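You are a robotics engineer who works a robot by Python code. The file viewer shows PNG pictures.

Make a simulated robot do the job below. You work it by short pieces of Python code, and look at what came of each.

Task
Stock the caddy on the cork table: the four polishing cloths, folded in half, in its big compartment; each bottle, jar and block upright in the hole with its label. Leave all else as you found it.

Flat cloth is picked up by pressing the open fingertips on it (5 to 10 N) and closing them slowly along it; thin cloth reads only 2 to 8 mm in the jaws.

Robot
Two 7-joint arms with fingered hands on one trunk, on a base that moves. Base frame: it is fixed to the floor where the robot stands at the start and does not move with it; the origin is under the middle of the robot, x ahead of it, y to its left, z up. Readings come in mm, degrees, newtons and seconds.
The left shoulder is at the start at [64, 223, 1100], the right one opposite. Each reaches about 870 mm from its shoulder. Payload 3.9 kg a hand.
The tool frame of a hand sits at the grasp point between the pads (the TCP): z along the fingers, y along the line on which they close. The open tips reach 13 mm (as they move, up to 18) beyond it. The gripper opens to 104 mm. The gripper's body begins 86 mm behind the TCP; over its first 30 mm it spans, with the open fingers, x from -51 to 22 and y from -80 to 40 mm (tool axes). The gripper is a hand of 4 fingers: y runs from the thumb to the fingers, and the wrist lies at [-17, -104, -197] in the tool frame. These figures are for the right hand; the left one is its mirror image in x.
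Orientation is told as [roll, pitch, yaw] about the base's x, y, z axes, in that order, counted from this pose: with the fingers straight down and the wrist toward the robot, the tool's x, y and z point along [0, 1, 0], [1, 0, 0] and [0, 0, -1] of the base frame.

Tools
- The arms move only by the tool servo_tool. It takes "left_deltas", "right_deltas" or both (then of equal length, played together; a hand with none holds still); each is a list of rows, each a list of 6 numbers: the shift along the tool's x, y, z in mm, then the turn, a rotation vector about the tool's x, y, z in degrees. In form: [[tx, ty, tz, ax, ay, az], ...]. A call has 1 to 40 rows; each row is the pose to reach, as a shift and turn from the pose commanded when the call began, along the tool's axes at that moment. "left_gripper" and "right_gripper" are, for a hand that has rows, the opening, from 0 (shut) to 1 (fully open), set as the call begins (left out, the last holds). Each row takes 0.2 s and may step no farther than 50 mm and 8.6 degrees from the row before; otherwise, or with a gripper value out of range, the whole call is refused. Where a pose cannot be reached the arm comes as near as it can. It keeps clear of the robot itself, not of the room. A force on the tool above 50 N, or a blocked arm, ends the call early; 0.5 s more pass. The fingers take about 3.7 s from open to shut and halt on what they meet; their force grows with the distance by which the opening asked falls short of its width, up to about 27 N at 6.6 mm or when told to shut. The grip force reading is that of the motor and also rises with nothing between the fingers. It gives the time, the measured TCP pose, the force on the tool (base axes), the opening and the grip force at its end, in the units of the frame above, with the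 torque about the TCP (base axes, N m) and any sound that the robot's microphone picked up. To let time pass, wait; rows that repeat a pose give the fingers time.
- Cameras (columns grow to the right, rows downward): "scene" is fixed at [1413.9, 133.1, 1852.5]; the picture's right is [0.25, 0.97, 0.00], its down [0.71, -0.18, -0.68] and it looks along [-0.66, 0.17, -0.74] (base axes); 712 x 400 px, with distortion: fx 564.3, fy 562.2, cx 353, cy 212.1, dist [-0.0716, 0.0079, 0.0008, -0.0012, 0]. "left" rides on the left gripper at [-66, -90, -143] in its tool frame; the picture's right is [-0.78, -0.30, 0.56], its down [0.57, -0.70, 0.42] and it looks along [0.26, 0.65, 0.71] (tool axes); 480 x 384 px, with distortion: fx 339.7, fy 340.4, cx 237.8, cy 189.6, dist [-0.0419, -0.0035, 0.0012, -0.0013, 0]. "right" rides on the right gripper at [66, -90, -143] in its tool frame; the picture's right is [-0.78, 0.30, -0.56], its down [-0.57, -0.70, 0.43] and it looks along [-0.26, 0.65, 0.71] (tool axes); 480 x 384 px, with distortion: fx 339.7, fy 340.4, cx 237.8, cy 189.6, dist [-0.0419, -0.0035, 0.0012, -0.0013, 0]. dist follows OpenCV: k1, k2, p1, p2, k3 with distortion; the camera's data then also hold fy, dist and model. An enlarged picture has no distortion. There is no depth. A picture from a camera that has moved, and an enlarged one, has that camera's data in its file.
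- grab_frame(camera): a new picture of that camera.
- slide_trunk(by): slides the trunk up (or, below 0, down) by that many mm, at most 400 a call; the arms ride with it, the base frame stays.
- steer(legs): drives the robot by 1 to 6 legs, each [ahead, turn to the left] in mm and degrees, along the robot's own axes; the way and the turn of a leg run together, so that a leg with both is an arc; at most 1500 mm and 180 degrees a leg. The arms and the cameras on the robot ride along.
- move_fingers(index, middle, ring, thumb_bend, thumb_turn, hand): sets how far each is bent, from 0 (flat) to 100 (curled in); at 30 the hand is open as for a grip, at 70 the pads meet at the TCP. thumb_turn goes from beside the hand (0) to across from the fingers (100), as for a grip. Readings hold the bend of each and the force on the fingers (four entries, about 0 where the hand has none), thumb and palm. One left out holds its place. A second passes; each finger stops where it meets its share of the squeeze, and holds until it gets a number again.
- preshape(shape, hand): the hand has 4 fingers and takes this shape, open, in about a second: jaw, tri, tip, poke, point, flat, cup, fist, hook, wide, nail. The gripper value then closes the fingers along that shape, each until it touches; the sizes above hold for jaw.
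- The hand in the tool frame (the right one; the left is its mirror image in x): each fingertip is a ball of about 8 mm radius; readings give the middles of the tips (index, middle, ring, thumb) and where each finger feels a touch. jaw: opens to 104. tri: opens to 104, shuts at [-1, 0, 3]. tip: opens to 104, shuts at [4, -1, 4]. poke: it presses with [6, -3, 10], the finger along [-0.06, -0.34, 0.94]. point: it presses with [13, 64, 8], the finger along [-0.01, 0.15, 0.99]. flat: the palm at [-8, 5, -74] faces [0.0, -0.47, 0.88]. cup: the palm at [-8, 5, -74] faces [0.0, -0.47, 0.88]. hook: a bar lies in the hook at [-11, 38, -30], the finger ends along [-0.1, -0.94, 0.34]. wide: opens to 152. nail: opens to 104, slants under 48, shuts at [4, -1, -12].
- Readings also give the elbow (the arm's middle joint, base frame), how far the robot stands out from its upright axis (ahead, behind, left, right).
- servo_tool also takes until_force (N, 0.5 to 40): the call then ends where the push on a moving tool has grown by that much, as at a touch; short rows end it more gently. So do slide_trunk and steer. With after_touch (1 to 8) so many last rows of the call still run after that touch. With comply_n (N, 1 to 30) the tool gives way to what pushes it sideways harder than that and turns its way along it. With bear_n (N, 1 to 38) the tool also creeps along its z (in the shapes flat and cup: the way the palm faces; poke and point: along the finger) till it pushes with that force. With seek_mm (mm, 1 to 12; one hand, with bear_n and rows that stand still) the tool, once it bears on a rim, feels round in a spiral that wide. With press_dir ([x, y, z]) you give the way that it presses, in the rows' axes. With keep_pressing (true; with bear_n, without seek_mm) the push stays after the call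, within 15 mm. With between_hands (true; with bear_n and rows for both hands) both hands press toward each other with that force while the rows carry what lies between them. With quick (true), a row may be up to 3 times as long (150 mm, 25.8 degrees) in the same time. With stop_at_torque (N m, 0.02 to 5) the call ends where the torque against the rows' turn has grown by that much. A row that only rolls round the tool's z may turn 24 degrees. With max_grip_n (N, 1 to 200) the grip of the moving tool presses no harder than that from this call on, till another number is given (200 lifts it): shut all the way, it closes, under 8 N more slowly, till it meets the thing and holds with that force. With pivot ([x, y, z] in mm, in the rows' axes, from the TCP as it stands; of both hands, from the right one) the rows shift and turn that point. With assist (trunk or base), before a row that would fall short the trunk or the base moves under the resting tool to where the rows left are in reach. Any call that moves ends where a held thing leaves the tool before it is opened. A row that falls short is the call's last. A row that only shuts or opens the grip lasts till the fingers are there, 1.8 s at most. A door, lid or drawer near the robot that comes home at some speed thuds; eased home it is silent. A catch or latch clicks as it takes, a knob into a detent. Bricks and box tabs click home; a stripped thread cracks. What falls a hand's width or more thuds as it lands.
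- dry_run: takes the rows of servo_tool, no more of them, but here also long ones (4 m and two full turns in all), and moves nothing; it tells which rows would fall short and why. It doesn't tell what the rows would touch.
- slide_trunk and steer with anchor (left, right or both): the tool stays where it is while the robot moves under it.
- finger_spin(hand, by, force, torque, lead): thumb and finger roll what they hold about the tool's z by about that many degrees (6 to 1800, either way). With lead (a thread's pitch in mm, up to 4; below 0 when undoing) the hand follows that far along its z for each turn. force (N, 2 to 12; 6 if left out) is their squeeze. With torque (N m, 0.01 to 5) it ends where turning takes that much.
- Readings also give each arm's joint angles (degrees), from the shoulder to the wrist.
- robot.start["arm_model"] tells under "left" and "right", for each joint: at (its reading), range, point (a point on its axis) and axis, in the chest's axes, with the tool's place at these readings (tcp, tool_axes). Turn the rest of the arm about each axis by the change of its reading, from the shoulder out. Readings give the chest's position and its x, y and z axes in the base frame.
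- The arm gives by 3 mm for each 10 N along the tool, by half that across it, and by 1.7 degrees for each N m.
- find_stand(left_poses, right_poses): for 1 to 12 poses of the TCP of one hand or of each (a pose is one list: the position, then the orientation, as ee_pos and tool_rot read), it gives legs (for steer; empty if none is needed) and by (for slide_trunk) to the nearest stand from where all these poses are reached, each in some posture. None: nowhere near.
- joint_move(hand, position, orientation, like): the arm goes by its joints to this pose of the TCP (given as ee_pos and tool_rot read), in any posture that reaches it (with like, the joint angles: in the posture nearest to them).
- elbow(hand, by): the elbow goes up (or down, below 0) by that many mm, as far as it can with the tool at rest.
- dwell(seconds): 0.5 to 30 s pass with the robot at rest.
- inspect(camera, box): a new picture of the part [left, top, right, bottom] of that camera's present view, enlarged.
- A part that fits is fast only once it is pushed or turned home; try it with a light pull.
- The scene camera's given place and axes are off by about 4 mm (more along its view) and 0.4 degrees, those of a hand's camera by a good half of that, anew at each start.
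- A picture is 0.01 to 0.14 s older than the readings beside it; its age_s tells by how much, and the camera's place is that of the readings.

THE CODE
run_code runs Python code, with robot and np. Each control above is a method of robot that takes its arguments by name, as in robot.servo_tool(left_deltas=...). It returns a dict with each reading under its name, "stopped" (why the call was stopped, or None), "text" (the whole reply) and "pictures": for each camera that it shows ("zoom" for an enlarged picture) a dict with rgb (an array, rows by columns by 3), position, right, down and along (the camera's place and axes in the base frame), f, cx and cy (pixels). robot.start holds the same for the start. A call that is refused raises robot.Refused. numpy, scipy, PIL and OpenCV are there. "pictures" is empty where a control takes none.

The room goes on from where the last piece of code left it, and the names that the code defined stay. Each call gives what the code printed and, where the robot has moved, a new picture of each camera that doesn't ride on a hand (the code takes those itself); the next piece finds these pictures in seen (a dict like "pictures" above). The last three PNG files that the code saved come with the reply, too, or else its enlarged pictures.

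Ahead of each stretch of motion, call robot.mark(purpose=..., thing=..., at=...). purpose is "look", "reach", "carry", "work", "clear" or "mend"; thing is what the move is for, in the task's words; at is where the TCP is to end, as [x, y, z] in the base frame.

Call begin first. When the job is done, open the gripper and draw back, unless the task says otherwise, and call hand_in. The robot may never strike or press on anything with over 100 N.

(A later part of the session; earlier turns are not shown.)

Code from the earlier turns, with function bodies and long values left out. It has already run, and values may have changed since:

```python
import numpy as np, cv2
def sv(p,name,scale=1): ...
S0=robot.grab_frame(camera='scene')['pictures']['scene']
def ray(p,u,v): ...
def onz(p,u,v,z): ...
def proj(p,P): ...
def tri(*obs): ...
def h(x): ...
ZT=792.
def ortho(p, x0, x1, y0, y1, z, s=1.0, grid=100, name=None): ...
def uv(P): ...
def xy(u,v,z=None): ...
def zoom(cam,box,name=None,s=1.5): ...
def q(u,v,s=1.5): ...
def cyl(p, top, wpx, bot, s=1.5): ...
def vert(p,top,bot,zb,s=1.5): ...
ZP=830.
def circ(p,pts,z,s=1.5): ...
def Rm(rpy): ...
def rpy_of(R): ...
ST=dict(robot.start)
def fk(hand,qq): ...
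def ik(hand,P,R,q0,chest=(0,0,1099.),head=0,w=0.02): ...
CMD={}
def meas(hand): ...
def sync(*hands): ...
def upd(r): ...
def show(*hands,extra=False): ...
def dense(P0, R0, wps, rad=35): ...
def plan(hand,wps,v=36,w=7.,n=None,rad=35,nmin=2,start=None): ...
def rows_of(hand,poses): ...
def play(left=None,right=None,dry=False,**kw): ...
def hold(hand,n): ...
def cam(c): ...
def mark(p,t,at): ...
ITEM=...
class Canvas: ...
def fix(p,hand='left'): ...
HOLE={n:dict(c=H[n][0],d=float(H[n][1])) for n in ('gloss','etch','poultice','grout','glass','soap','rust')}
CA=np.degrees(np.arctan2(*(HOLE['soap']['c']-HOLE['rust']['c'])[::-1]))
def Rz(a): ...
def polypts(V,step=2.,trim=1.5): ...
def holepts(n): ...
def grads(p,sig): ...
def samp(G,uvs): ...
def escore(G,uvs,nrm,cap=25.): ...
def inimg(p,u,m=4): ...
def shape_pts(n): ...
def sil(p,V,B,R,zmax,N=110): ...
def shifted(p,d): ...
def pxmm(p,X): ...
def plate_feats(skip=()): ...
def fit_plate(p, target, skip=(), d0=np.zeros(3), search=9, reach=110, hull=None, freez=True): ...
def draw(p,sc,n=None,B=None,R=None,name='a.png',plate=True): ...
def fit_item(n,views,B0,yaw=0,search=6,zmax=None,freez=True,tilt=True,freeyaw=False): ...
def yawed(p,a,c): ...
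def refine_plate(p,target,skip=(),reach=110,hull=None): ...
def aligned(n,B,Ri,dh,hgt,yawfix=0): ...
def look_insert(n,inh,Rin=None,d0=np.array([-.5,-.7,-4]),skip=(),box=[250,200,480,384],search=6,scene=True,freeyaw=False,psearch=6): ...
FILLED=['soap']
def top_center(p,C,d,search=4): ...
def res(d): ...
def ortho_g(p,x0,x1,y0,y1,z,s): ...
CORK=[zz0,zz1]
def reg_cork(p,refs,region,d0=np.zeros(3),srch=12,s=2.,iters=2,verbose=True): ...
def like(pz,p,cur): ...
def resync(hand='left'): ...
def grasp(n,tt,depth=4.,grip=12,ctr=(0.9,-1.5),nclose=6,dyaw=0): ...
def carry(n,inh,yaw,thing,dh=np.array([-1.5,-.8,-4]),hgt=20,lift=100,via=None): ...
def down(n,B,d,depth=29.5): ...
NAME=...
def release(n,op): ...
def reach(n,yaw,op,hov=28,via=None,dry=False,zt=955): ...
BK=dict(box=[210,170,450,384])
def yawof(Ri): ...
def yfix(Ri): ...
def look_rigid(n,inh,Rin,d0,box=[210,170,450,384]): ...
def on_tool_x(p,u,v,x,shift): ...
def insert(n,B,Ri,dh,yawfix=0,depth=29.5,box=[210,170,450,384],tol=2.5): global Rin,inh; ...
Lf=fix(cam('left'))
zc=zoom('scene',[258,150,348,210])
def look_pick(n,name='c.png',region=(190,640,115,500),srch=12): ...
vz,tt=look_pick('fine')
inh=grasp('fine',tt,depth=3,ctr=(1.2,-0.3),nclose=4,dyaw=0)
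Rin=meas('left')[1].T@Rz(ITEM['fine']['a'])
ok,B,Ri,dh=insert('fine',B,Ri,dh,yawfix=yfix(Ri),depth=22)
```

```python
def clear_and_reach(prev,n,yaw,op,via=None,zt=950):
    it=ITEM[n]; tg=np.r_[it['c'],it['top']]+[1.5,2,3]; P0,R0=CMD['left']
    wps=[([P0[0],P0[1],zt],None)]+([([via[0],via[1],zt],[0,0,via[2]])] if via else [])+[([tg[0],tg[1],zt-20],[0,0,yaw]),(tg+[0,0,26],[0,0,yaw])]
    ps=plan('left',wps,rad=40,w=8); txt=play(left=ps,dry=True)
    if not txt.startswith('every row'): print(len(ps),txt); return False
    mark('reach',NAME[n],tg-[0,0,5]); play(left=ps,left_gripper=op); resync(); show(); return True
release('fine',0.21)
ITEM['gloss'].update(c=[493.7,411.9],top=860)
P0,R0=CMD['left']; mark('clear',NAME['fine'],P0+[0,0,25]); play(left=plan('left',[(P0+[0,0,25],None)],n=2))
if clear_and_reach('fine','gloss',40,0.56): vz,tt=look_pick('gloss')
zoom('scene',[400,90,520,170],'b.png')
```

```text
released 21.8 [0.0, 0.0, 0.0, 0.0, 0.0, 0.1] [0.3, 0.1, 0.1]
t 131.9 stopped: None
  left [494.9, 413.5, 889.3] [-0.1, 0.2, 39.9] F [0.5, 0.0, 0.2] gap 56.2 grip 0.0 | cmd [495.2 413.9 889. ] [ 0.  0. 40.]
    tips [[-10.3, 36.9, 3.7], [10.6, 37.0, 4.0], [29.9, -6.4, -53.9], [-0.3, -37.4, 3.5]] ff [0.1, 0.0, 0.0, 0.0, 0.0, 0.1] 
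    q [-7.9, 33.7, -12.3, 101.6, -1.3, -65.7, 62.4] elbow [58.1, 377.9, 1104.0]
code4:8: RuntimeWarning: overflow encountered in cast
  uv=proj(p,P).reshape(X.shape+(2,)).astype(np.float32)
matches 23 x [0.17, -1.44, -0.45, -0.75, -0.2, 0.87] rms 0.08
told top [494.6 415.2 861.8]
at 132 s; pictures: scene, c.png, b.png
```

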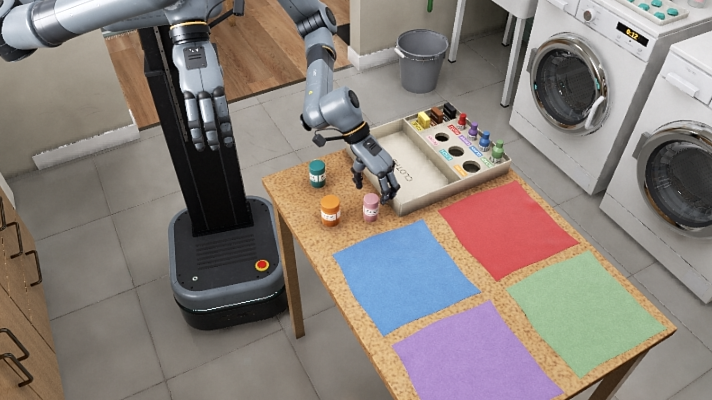

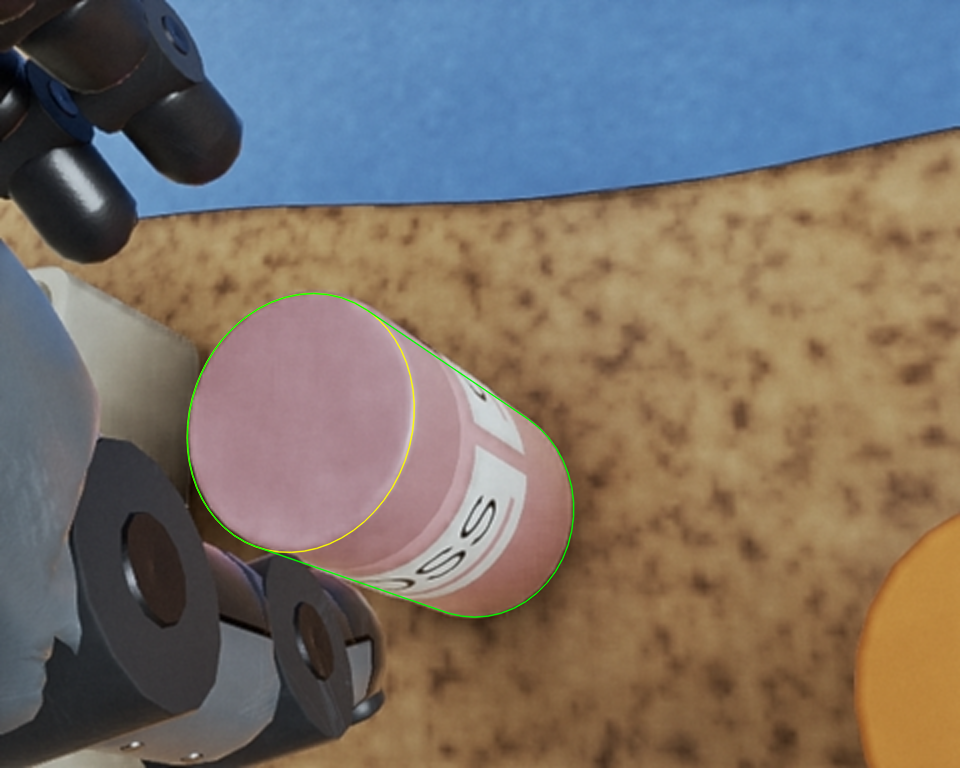

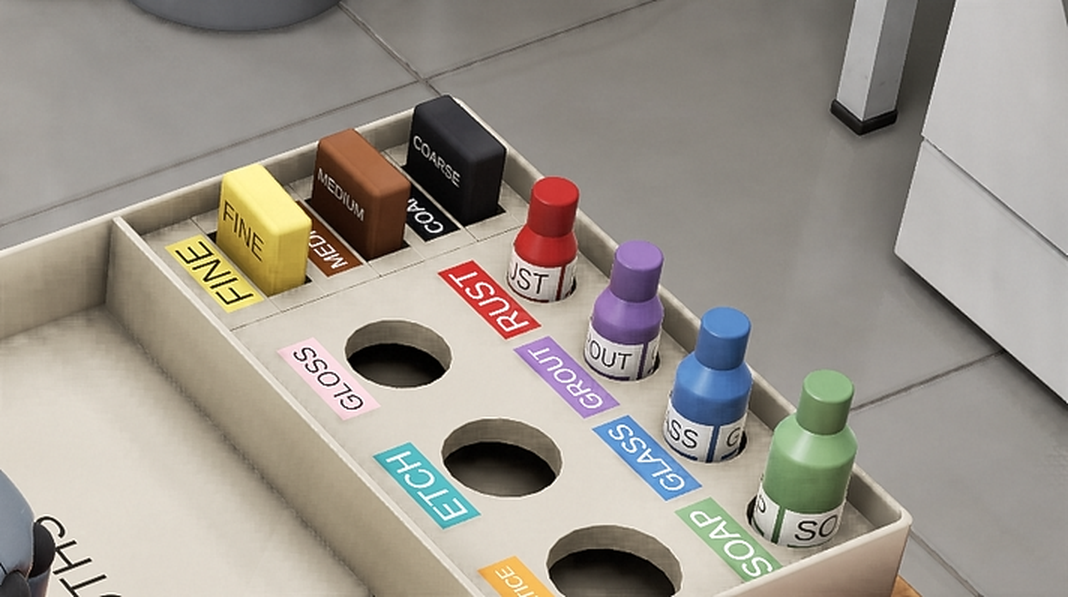

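```python
inh=grasp('gloss',tt,depth=5,ctr=(0.8,-0.8),nclose=5,grip=14); print('inh',inh)
if ST['left_finger_gap']>20 and ST['left_grip_force']>4:
    if carry('gloss',inh,45,NAME['gloss'],dh=np.array([-2.5,0,-1.5]),lift=80,hgt=24): B,Ri,dh=look_insert('gloss',inh,skip=FILLED,search=6,d0=np.array([-2.5,0,-1.5]),**BK)
```

```text
t 135.7 stopped: None
  left [496.1, 415.8, 857.1] [0.5, -0.5, 39.9] F [0.2, 0.1, 0.7] gap 28.8 grip 9.7 | cmd [496.  415.6 856.5] [ 0.8 -0.5 40. ]
    tips [[-8.6, 24.2, 4.8], [10.5, 21.4, 3.8], [30.1, -6.8, -62.0], [0.2, -23.6, 3.0]] ff [5.3, 3.9, 0.0, 0.0, 9.2, 0.0] 
    q [-7.2, 31.9, -13.9, 95.5, -4.7, -60.9, 64.1] elbow [60.8, 369.9, 1099.1]
  ! left_touch: [[-8.3, 17.6, 4.3], [7.9, 16.7, 4.5], -, [-0.8, -18.2, 3.2]]
inh [ 0.8 -1.7 63.3]
t 139.4 stopped: None
  left [285.3, 680.0, 919.4] [0.1, -0.1, 44.8] F [0.3, 0.0, -0.5] gap 28.6 grip 14.2 | cmd [285.2 679.6 918.8] [ 0.  0. 45.]
    tips [[-8.6, 24.2, 4.8], [10.5, 21.4, 3.8], [30.2, -5.3, -64.2], [0.2, -23.6, 3.0]] ff [7.1, 6.0, 0.0, 0.0, 12.9, 0.0] 
    q [-38.6, 43.8, 23.0, 98.9, 33.5, -43.7, 33.6] elbow [-80.0, 419.0, 1191.1]
  ! left_touch: [[-8.1, 19.5, 4.0], [7.7, 16.7, 4.1], -, [0.8, -18.0, 3.6]]
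hand shift [-1.7 -0.6 -0.7] yaw 1.1 0.45 scene shift [-0. -0.  0.] | B [282.8 681.6 859.2] B0 [281.8 678.9 855.4] axis [ 3.2 -1.6] yaw 0.0 score 0.49 need [-1.9 -2.6]
at 139 s; pictures: scene, a.png, b.png
```

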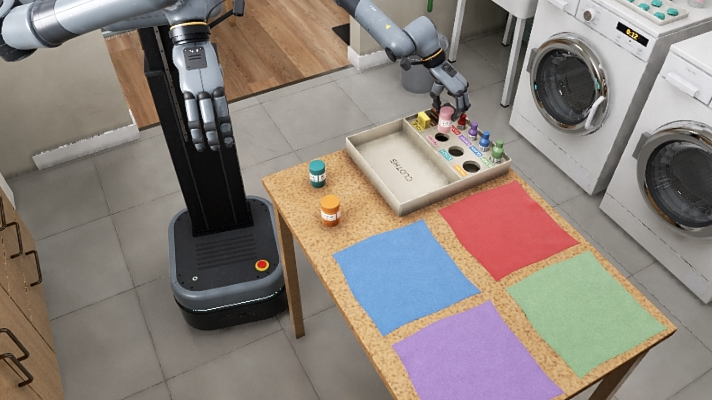

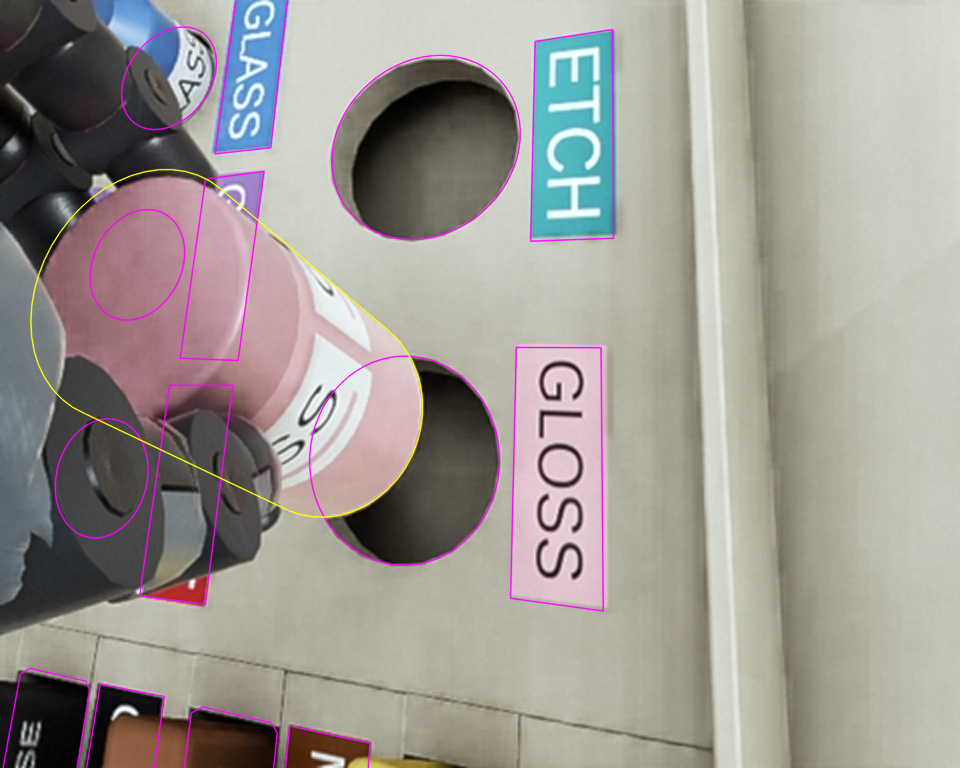

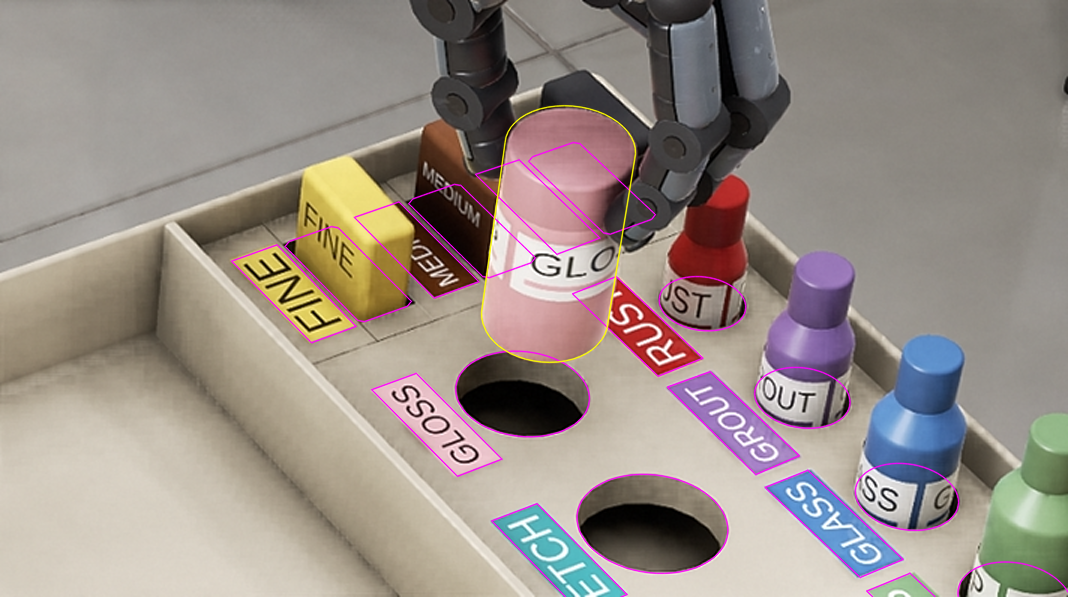

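```python
ok,B,Ri,dh=insert('gloss',B,Ri,dh,yawfix=10,depth=28.5)
if ok:
    release('gloss',0.46)
    P0,R0=CMD['left']; mark('clear',NAME['gloss'],P0+[0,0,25]); play(left=plan('left',[(P0+[0,0,25],None)],n=2))
    if clear_and_reach('gloss','etch',50,0.59): vz,tt=look_pick('etch')
```

```text
dh [-2.7  0.1 -0.9] ds [ 0. -0.  0.] B [279.7 679.9 834.5] need [ 1.2 -0.9] axis [0.  0.1] yaw 10.0
t 143.2 stopped: None
  left [281.8, 678.1, 862.1] [-3.3, -1.1, 54.8] F [0.2, -0.2, 0.1] gap 28.3 grip 13.6 | cmd [281.1 677.4 861.6] [-3.4 -1.1 55. ]
    tips [[-9.0, 22.9, 4.1], [10.5, 21.4, 3.8], [30.2, -5.3, -64.2], [0.8, -24.0, 2.7]] ff [7.9, 5.6, 0.0, 0.0, 13.5, 0.1] 
    q [-31.9, 34.6, 20.9, 90.9, 21.8, -40.4, 41.6] elbow [-61.0, 387.1, 1146.9]
  ! left_touch: [[-8.3, 18.8, 3.8], [8.6, 15.9, 4.0], -, [-0.1, -19.3, 3.4]]
depth 28.3
released 47.9 [0.0, 0.0, 0.1, 0.1, 0.1, 0.0] [0.1, -0.1, 0.2]
t 149.1 stopped: None
  left [341.3, 310.2, 886.4] [0.0, -0.1, 49.9] F [0.1, -0.1, 0.3] gap 61.0 grip 0.0 | cmd [341. 310. 886.] [ 0.  0. 50.]
    tips [[-9.9, 37.6, 4.4], [10.7, 37.9, 3.7], [30.0, -5.8, -54.6], [0.2, -38.7, 3.5]] ff [0.1, 0.0, 0.1, 0.1, 0.1, 0.1] 
    q [-34.5, 14.6, -19.7, 122.2, -31.5, -71.2, 71.8] elbow [-81.9, 275.0, 1104.1]
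matches 216 x [-1.32, 1.9, -0.21, -0.54, -0.62, 1.26] rms 0.07
told top [341.3 307.6 858.2]
at 149 s; pictures: scene, a.png, b.png, c.png
```

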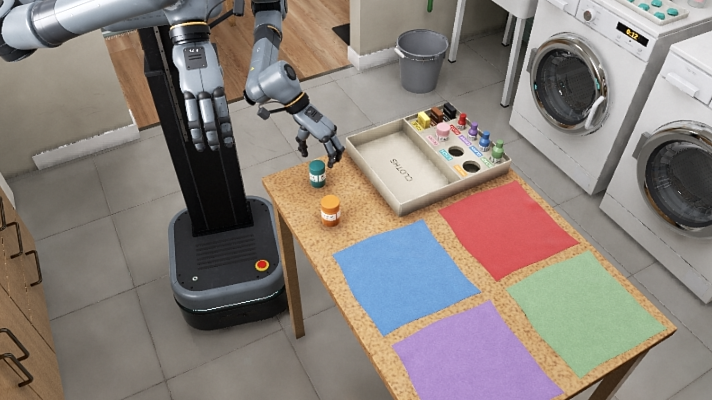

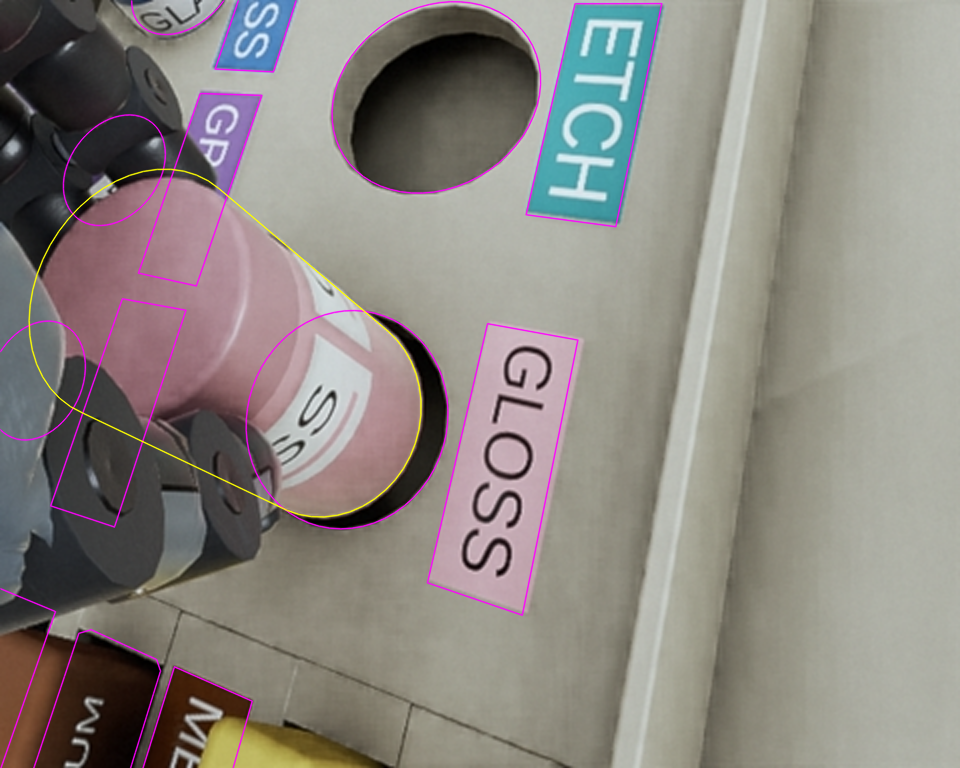

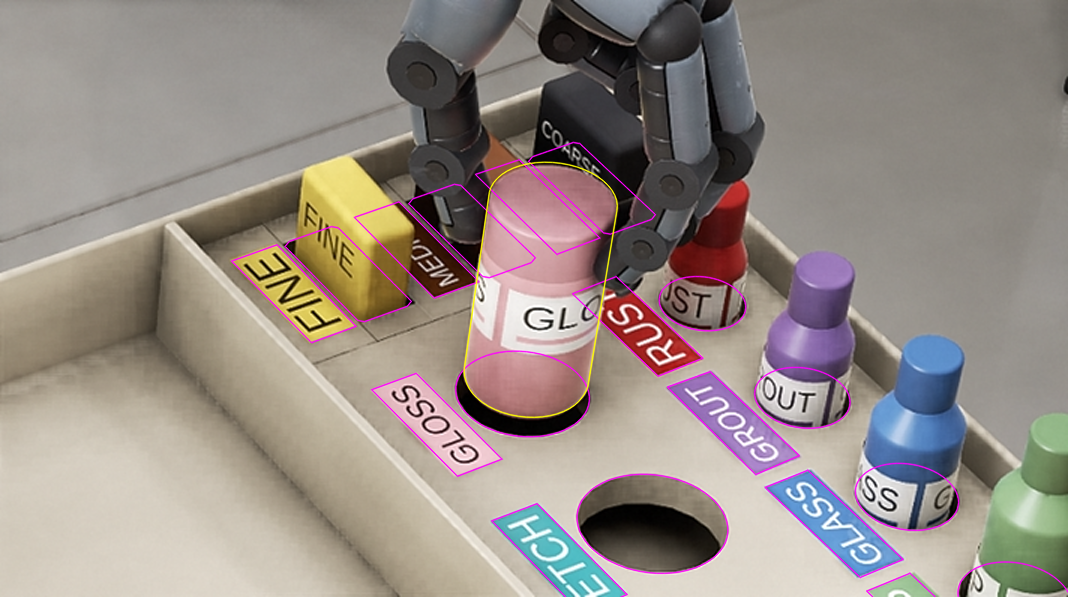

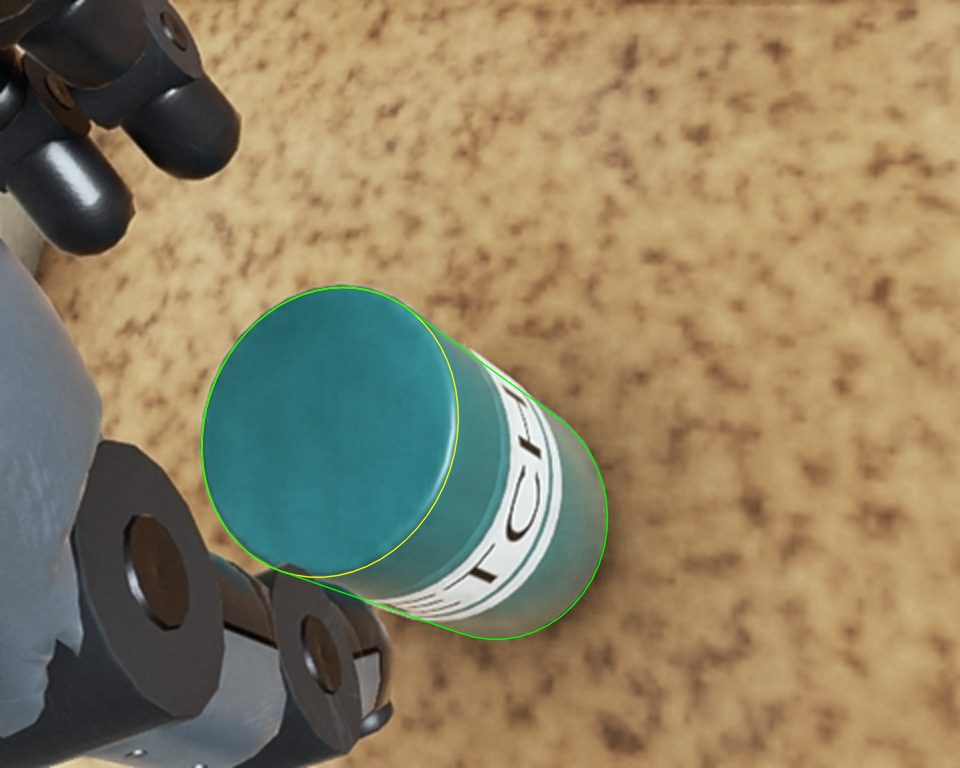

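```python
inh=grasp('etch',tt,depth=5,ctr=(0.8,-0.8),nclose=5,grip=14); print('inh',inh)
if ST['left_finger_gap']>20 and ST['left_grip_force']>4:
    if carry('etch',inh,54,NAME['etch'],dh=np.array([-2.,0,-1.5]),lift=85,hgt=24): B,Ri,dh=look_insert('etch',inh,skip=FILLED,search=6,d0=np.array([-2.,0,-1.5]),**BK)
```

```text
t 153.0 stopped: None
  left [341.8, 308.1, 854.1] [0.8, 0.2, 50.0] F [0.0, -0.3, 0.5] gap 33.4 grip 9.6 | cmd [342.1 307.6 852.8] [ 0.8  0.1 50. ]
    tips [[-9.6, 23.8, 4.3], [10.3, 22.8, 4.0], [30.1, -6.0, -63.1], [0.0, -27.5, 2.9]] ff [4.7, 3.7, 0.0, 0.0, 8.7, 0.0] 
    q [-33.0, 14.6, -20.5, 115.9, -32.6, -68.3, 74.9] elbow [-75.1, 276.0, 1099.9]
  ! left_touch: [[-7.7, 19.1, 3.4], [8.5, 16.8, 4.0], -, [0.0, -21.7, 2.9]]
inh [ 0.1 -0.4 60.9]
t 156.9 stopped: None
  left [349.9, 696.4, 916.7] [0.2, -0.1, 53.9] F [0.6, -0.1, -0.8] gap 32.9 grip 14.0 | cmd [349.7 695.9 916.4] [ 0.  0. 54.]
    tips [[-9.6, 23.8, 4.3], [10.3, 22.8, 4.0], [30.0, -4.2, -64.1], [0.0, -27.5, 2.9]] ff [6.9, 5.8, 0.0, 0.0, 12.6, 0.0] 
    q [-20.0, 38.4, 23.2, 89.2, 21.4, -54.5, 37.1] elbow [-2.1, 409.9, 1138.0]
  ! left_touch: [[-8.4, 19.0, 4.0], [9.2, 16.4, 3.3], -, [0.1, -22.2, 2.7]]
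hand shift [-2.  -0.2 -1.7] yaw 0.9 0.42 scene shift [-0.1  0.1  0. ] | B [347.  696.6 857. ] B0 [347.4 696.2 854.1] axis [ 1.2 -0.6] yaw 0.0 score 0.47 need [ 0.4 -1. ]
at 157 s; pictures: scene, a.png, b.png
```

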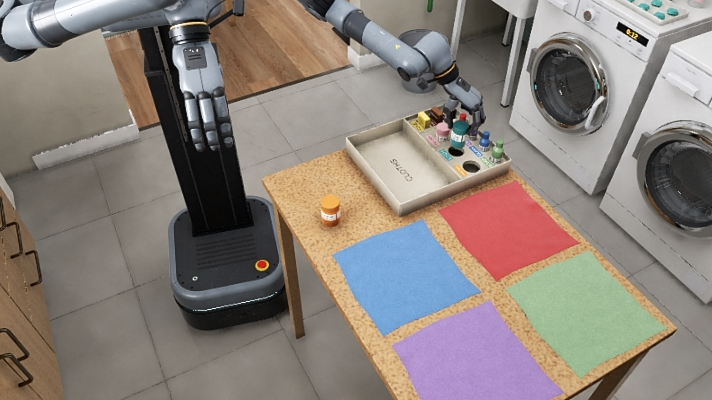

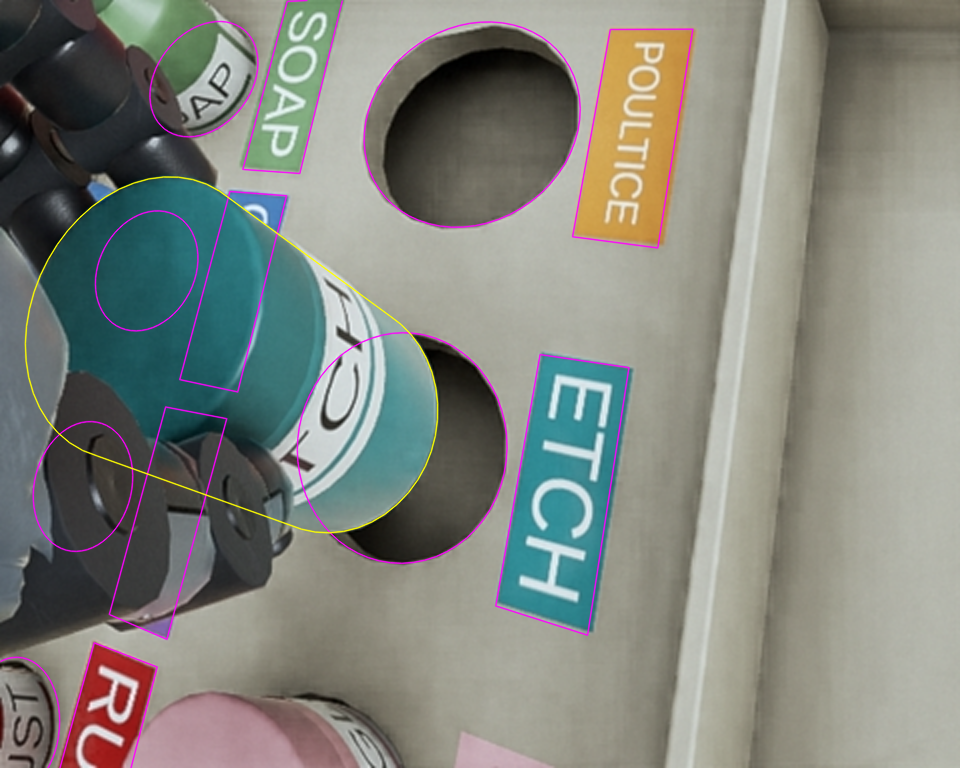

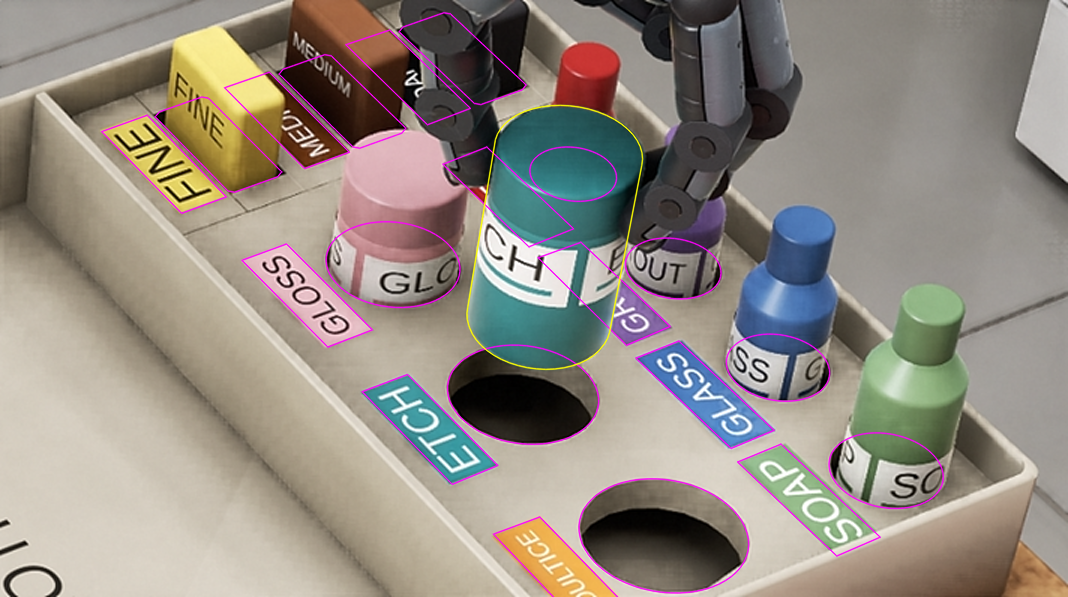

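```python
ok,B,Ri,dh=insert('etch',B,Ri,dh,depth=28.5)
if ok:
    release('etch',0.49)
    if clear_and_reach('etch','poultice',48,0.62): vz,tt=look_pick('poultice')
```

```text
dh [-1.9  0.4 -2.5] ds [-0.1  0.   0. ] B [347.2 696.  834.1] need [ 0.2 -0.4] axis [0.2 0.1] yaw 0.1
t 160.4 stopped: None
  left [349.2, 695.7, 862.1] [-1.1, -0.1, 53.9] F [0.5, -0.2, -0.5] gap 32.9 grip 14.0 | cmd [349.1 695.3 861.8] [-1.4 -0.2 54. ]
    tips [[-9.6, 23.8, 4.3], [10.3, 22.8, 4.0], [30.0, -4.2, -64.1], [0.0, -27.5, 2.9]] ff [6.9, 5.7, 0.0, 0.0, 12.5, 0.0] 
    q [-17.0, 35.5, 20.6, 80.4, 19.5, -46.3, 36.2] elbow [11.1, 398.1, 1125.1]
  ! left_touch: [[-8.0, 18.5, 4.4], [9.1, 17.2, 4.1], -, [-0.3, -22.4, 2.7]]
depth 28.4
released 51.0 [0.0, 0.0, 0.0, 0.1, 0.0, 0.0] [0.4, -0.2, 0.2]
t 165.8 stopped: None
  left [482.7, 313.8, 891.5] [0.0, 0.0, 47.9] F [0.5, -0.1, 0.6] gap 63.8 grip 0.0 | cmd [482.5 314.  891. ] [ 0.  0. 48.]
    tips [[-9.8, 41.0, 3.5], [10.4, 39.4, 4.0], [29.4, -6.3, -54.4], [-0.7, -41.2, 3.2]] ff [0.0, 0.0, 0.0, 0.1, 0.0, 0.0] 
    q [-7.5, 15.8, -16.6, 104.3, -21.1, -77.4, 68.4] elbow [57.8, 294.2, 1067.9]
matches 61 x [0.65, 0.84, -0.02, -0.92, -0.14, 1.03] rms 0.06
told top [481.9 313.8 863.8]
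at 166 s; pictures: scene, a.png, b.png, c.png
```

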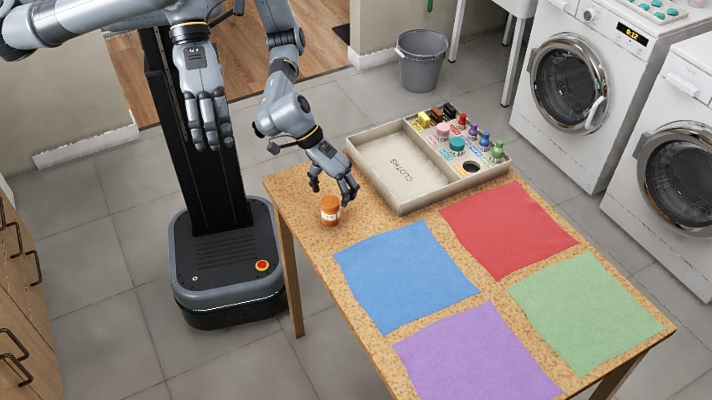

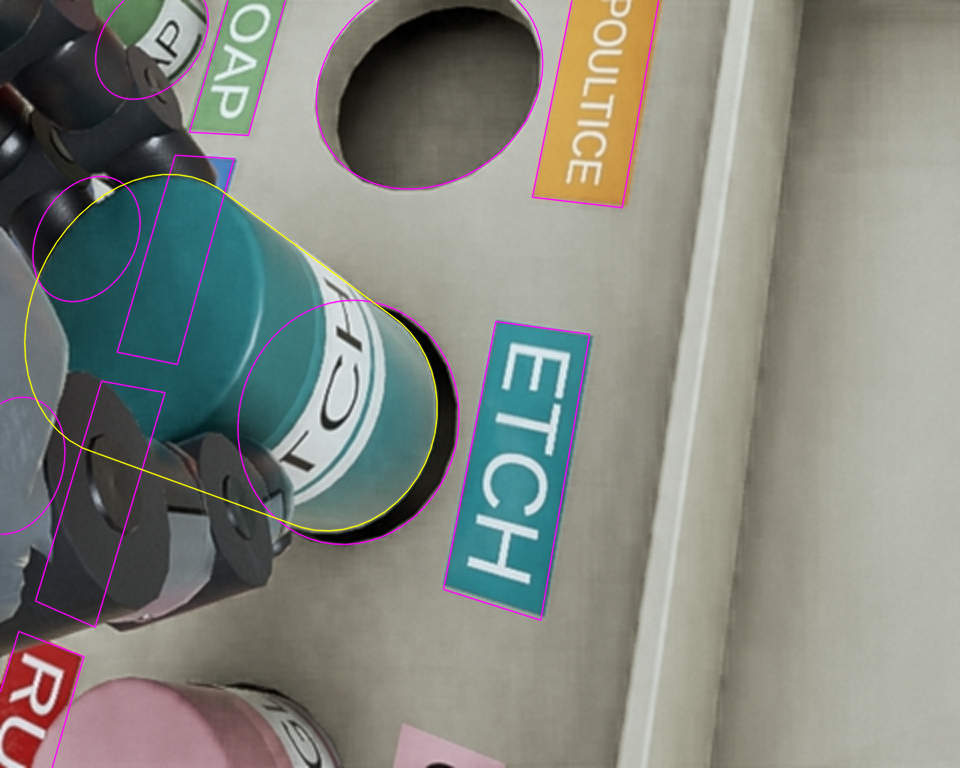

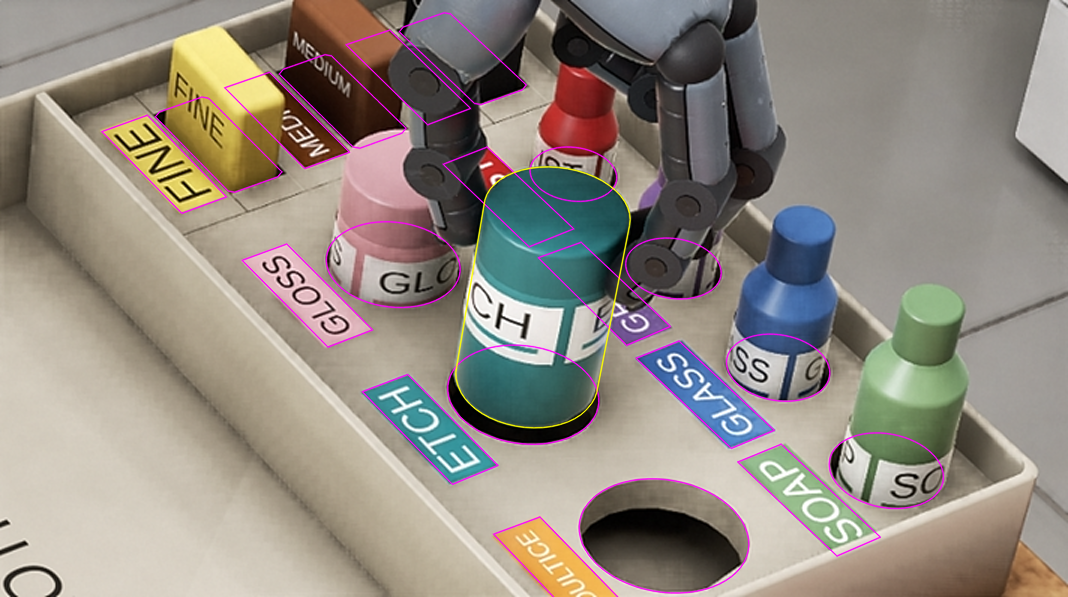

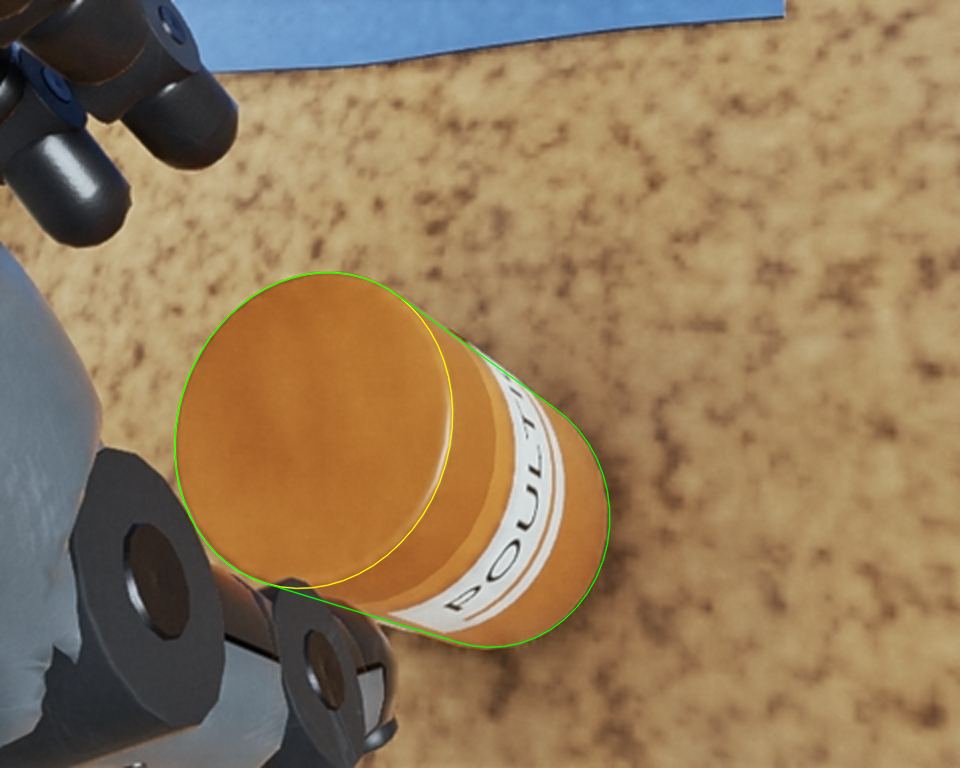

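```python
inh=grasp('poultice',tt,depth=5,ctr=(0.8,-0.8),nclose=5,grip=14); print('inh',inh)
if ST['left_finger_gap']>20 and ST['left_grip_force']>4:
    if carry('poultice',inh,56,NAME['poultice'],dh=np.array([-1.,0,-2.5]),lift=80,hgt=24): B,Ri,dh=look_insert('poultice',inh,skip=FILLED,search=6,d0=np.array([-1.,0,-2.5]),**BK)
```

```text
t 169.8 stopped: None
  left [482.7, 314.5, 858.9] [0.8, -0.7, 47.9] F [0.1, 0.1, 0.3] gap 35.9 grip 9.6 | cmd [482.8 314.1 858.3] [ 0.7 -0.6 48. ]
    tips [[-9.2, 23.7, 3.6], [11.1, 22.3, 3.8], [30.2, -5.6, -62.5], [-0.2, -32.0, 2.2]] ff [4.5, 4.6, 0.1, 0.0, 9.1, 0.1] 
    q [-7.3, 16.0, -18.3, 98.3, -23.0, -73.1, 71.9] elbow [59.0, 294.0, 1068.0]
  ! left_touch: [[-7.8, 18.5, 4.0], [9.3, 16.7, 3.9], -, [0.1, -25.8, 3.0]]
inh [ 0.1 -1.1 65.1]
t 173.8 stopped: None
  left [417.9, 714.1, 921.4] [0.0, -0.1, 55.9] F [0.3, 0.1, -0.9] gap 35.9 grip 13.6 | cmd [417.4 713.5 921.6] [ 0.  0. 56.]
    tips [[-9.2, 23.7, 3.6], [11.1, 22.3, 3.8], [30.1, -2.9, -63.7], [-0.2, -32.0, 2.2]] ff [6.3, 6.2, 0.0, 0.0, 12.5, 0.0] 
    q [-4.8, 39.9, 20.8, 75.8, 17.9, -56.1, 36.4] elbow [74.1, 416.9, 1133.1]
  ! left_touch: [[-7.0, 17.3, 4.1], [8.8, 16.3, 4.3], -, [0.2, -25.9, 3.3]]
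hand shift [-0.9 -0.8 -4.1] yaw 0.9 0.39 scene shift [-0.   0.2  0. ] | B [414.5 713.2 856.3] B0 [416.4 712.5 852.1] axis [ 0.3 -7. ] yaw 0.0 score 0.55 need [ 1.2 -0.6]
at 174 s; pictures: scene, a.png, b.png
```

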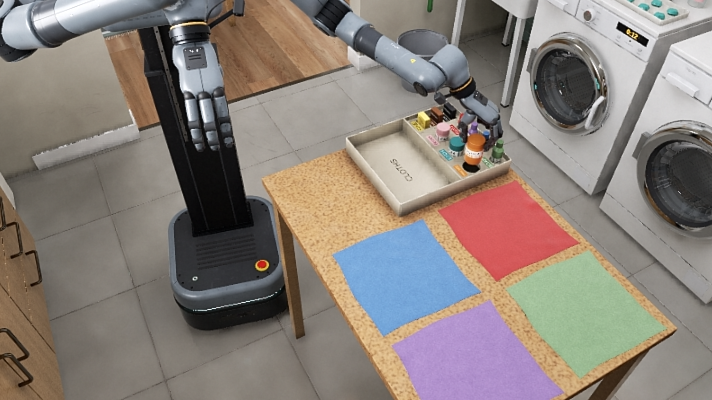

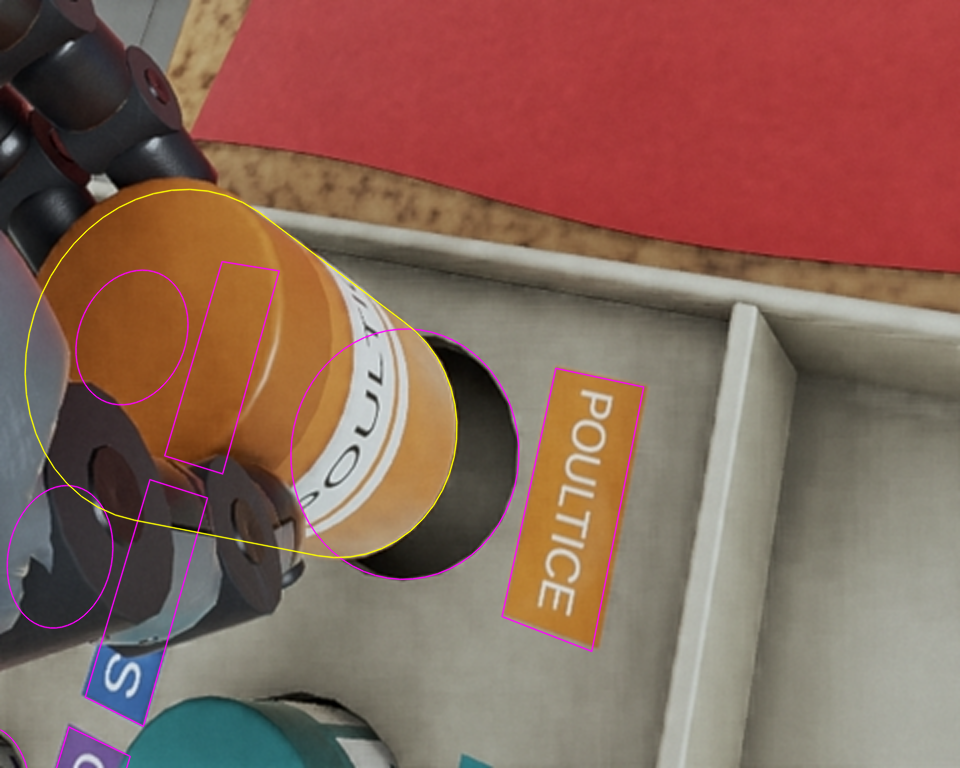

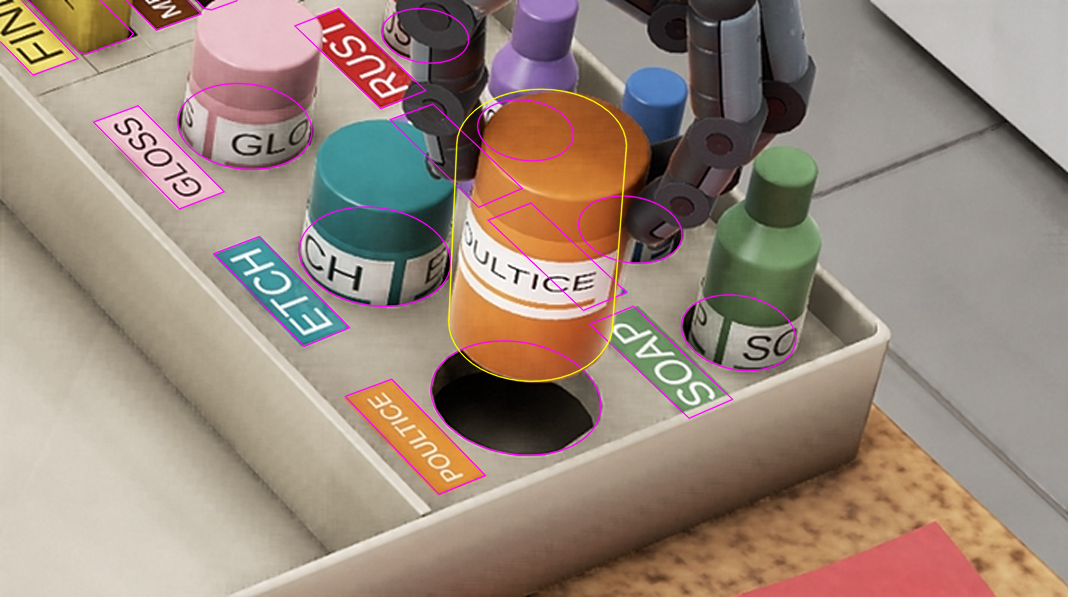

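```python
n='poultice'; zl=fix(zoom('left',BK['box'])); vh,x,s1=refine_plate(shifted(zl,dh),n,FILLED); u=proj(S0,np.r_[HOLE[n]['c'],ZP+35])[0]; zs=shifted(zoom('scene',[u[0]-50,u[1]-32,u[0]+50,u[1]+32]),np.array([0,0.2,0]))
print(x)
B,Ri,s=fit_item(n,[vh,zs],B.copy(),search=1.5,zmax=200); print(B,Ri[:2,2]*57.3,s,HOLE[n]['c']-B[:2])
draw(vh,2,n,B,Ri,'a.png'); _=draw(zs,1.5,n,B,Ri,'b.png')
```

```text
[0.1 0.1 0.4 0.8]
[414.2 712.9 854.5] [ 1.4 -1.2] 0.47 [ 1.6 -0.3]
at 174 s; pictures: a.png, b.png
```

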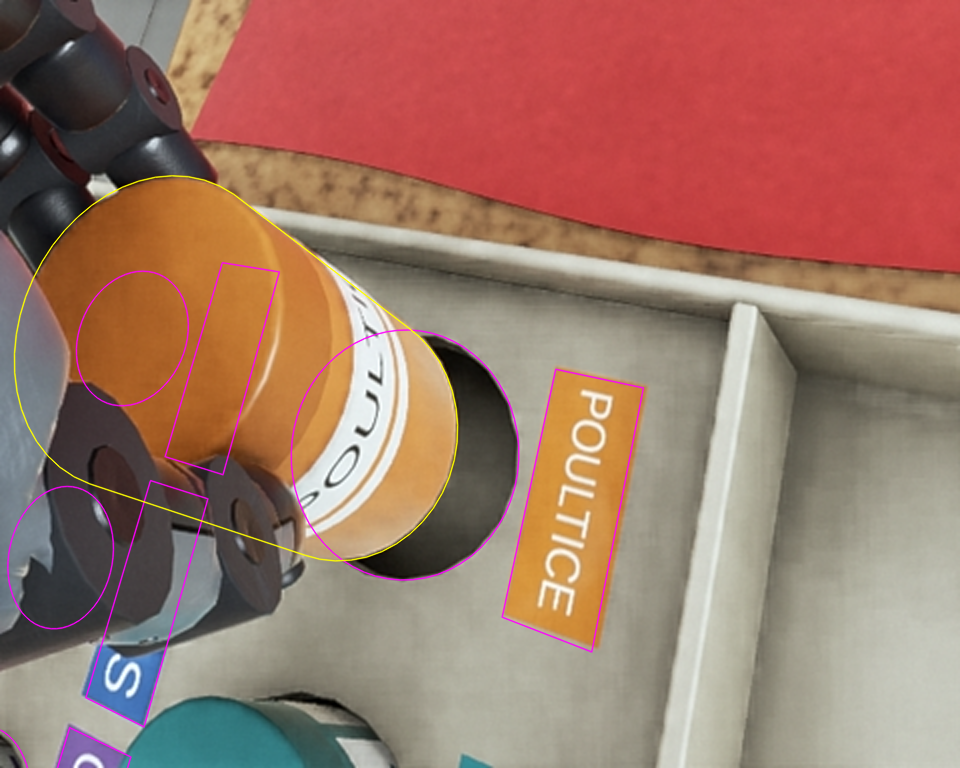

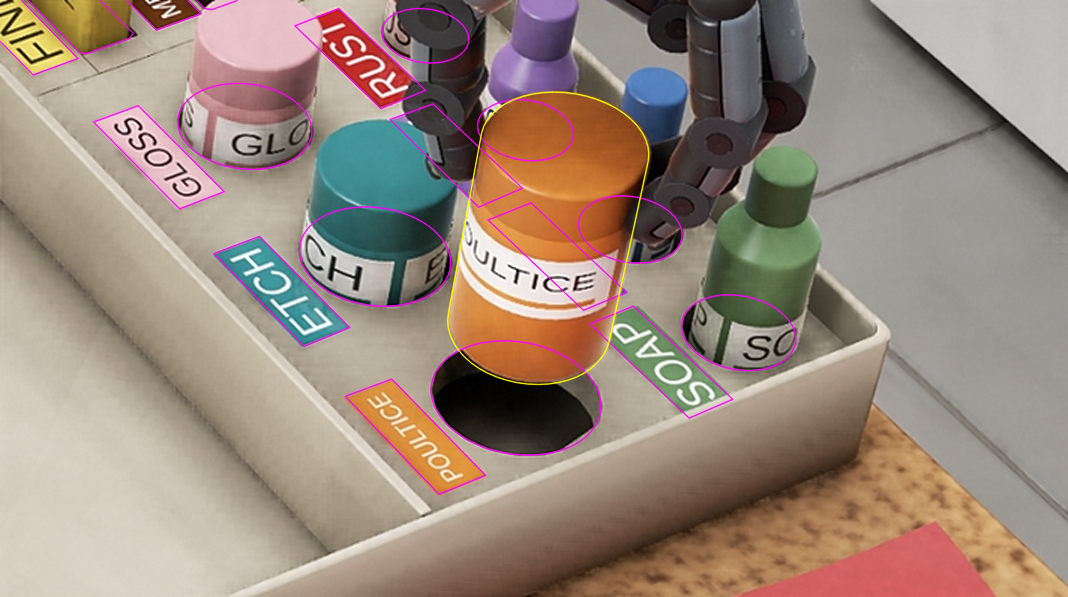

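```python
B=np.array([414.3,713.0,855.2])
ok,B,Ri,dh=insert('poultice',B,Ri,dh,depth=28.5)
if ok: release('poultice',0.53)
zoom('scene',[405,90,525,190],'c.png')
```

```text
dh [-1.2 -0.6 -4.7] ds [-0.3  0.1  0. ] B [414.8 712.4 835. ] need [0.9 0.2] axis [0.4 0.2] yaw -0.0
t 177.5 stopped: None
  left [418.5, 715.2, 868.2] [-1.6, 0.5, 55.9] F [0.1, -0.2, -1.1] gap 35.9 grip 14.0 | cmd [418.1 714.6 867.9] [-1.9  0.2 56. ]
    tips [[-9.2, 23.7, 3.6], [11.1, 22.3, 3.8], [30.1, -2.9, -63.7], [-0.2, -32.0, 2.2]] ff [6.3, 6.2, 0.0, 0.0, 12.6, 0.0] 
    q [-1.7, 38.0, 18.8, 65.6, 17.9, -47.7, 35.2] elbow [89.9, 409.0, 1127.1]
  ! left_touch: [[-6.9, 18.2, 4.1], [8.9, 17.3, 3.8], -, [0.2, -25.4, 3.6]]
depth 28.6
released 55.0 [0.0, 0.0, 0.0, 0.0, 0.1, 0.1] [0.2, -0.3, 0.4]
at 179 s; pictures: scene, a.png, b.png, c.png
```

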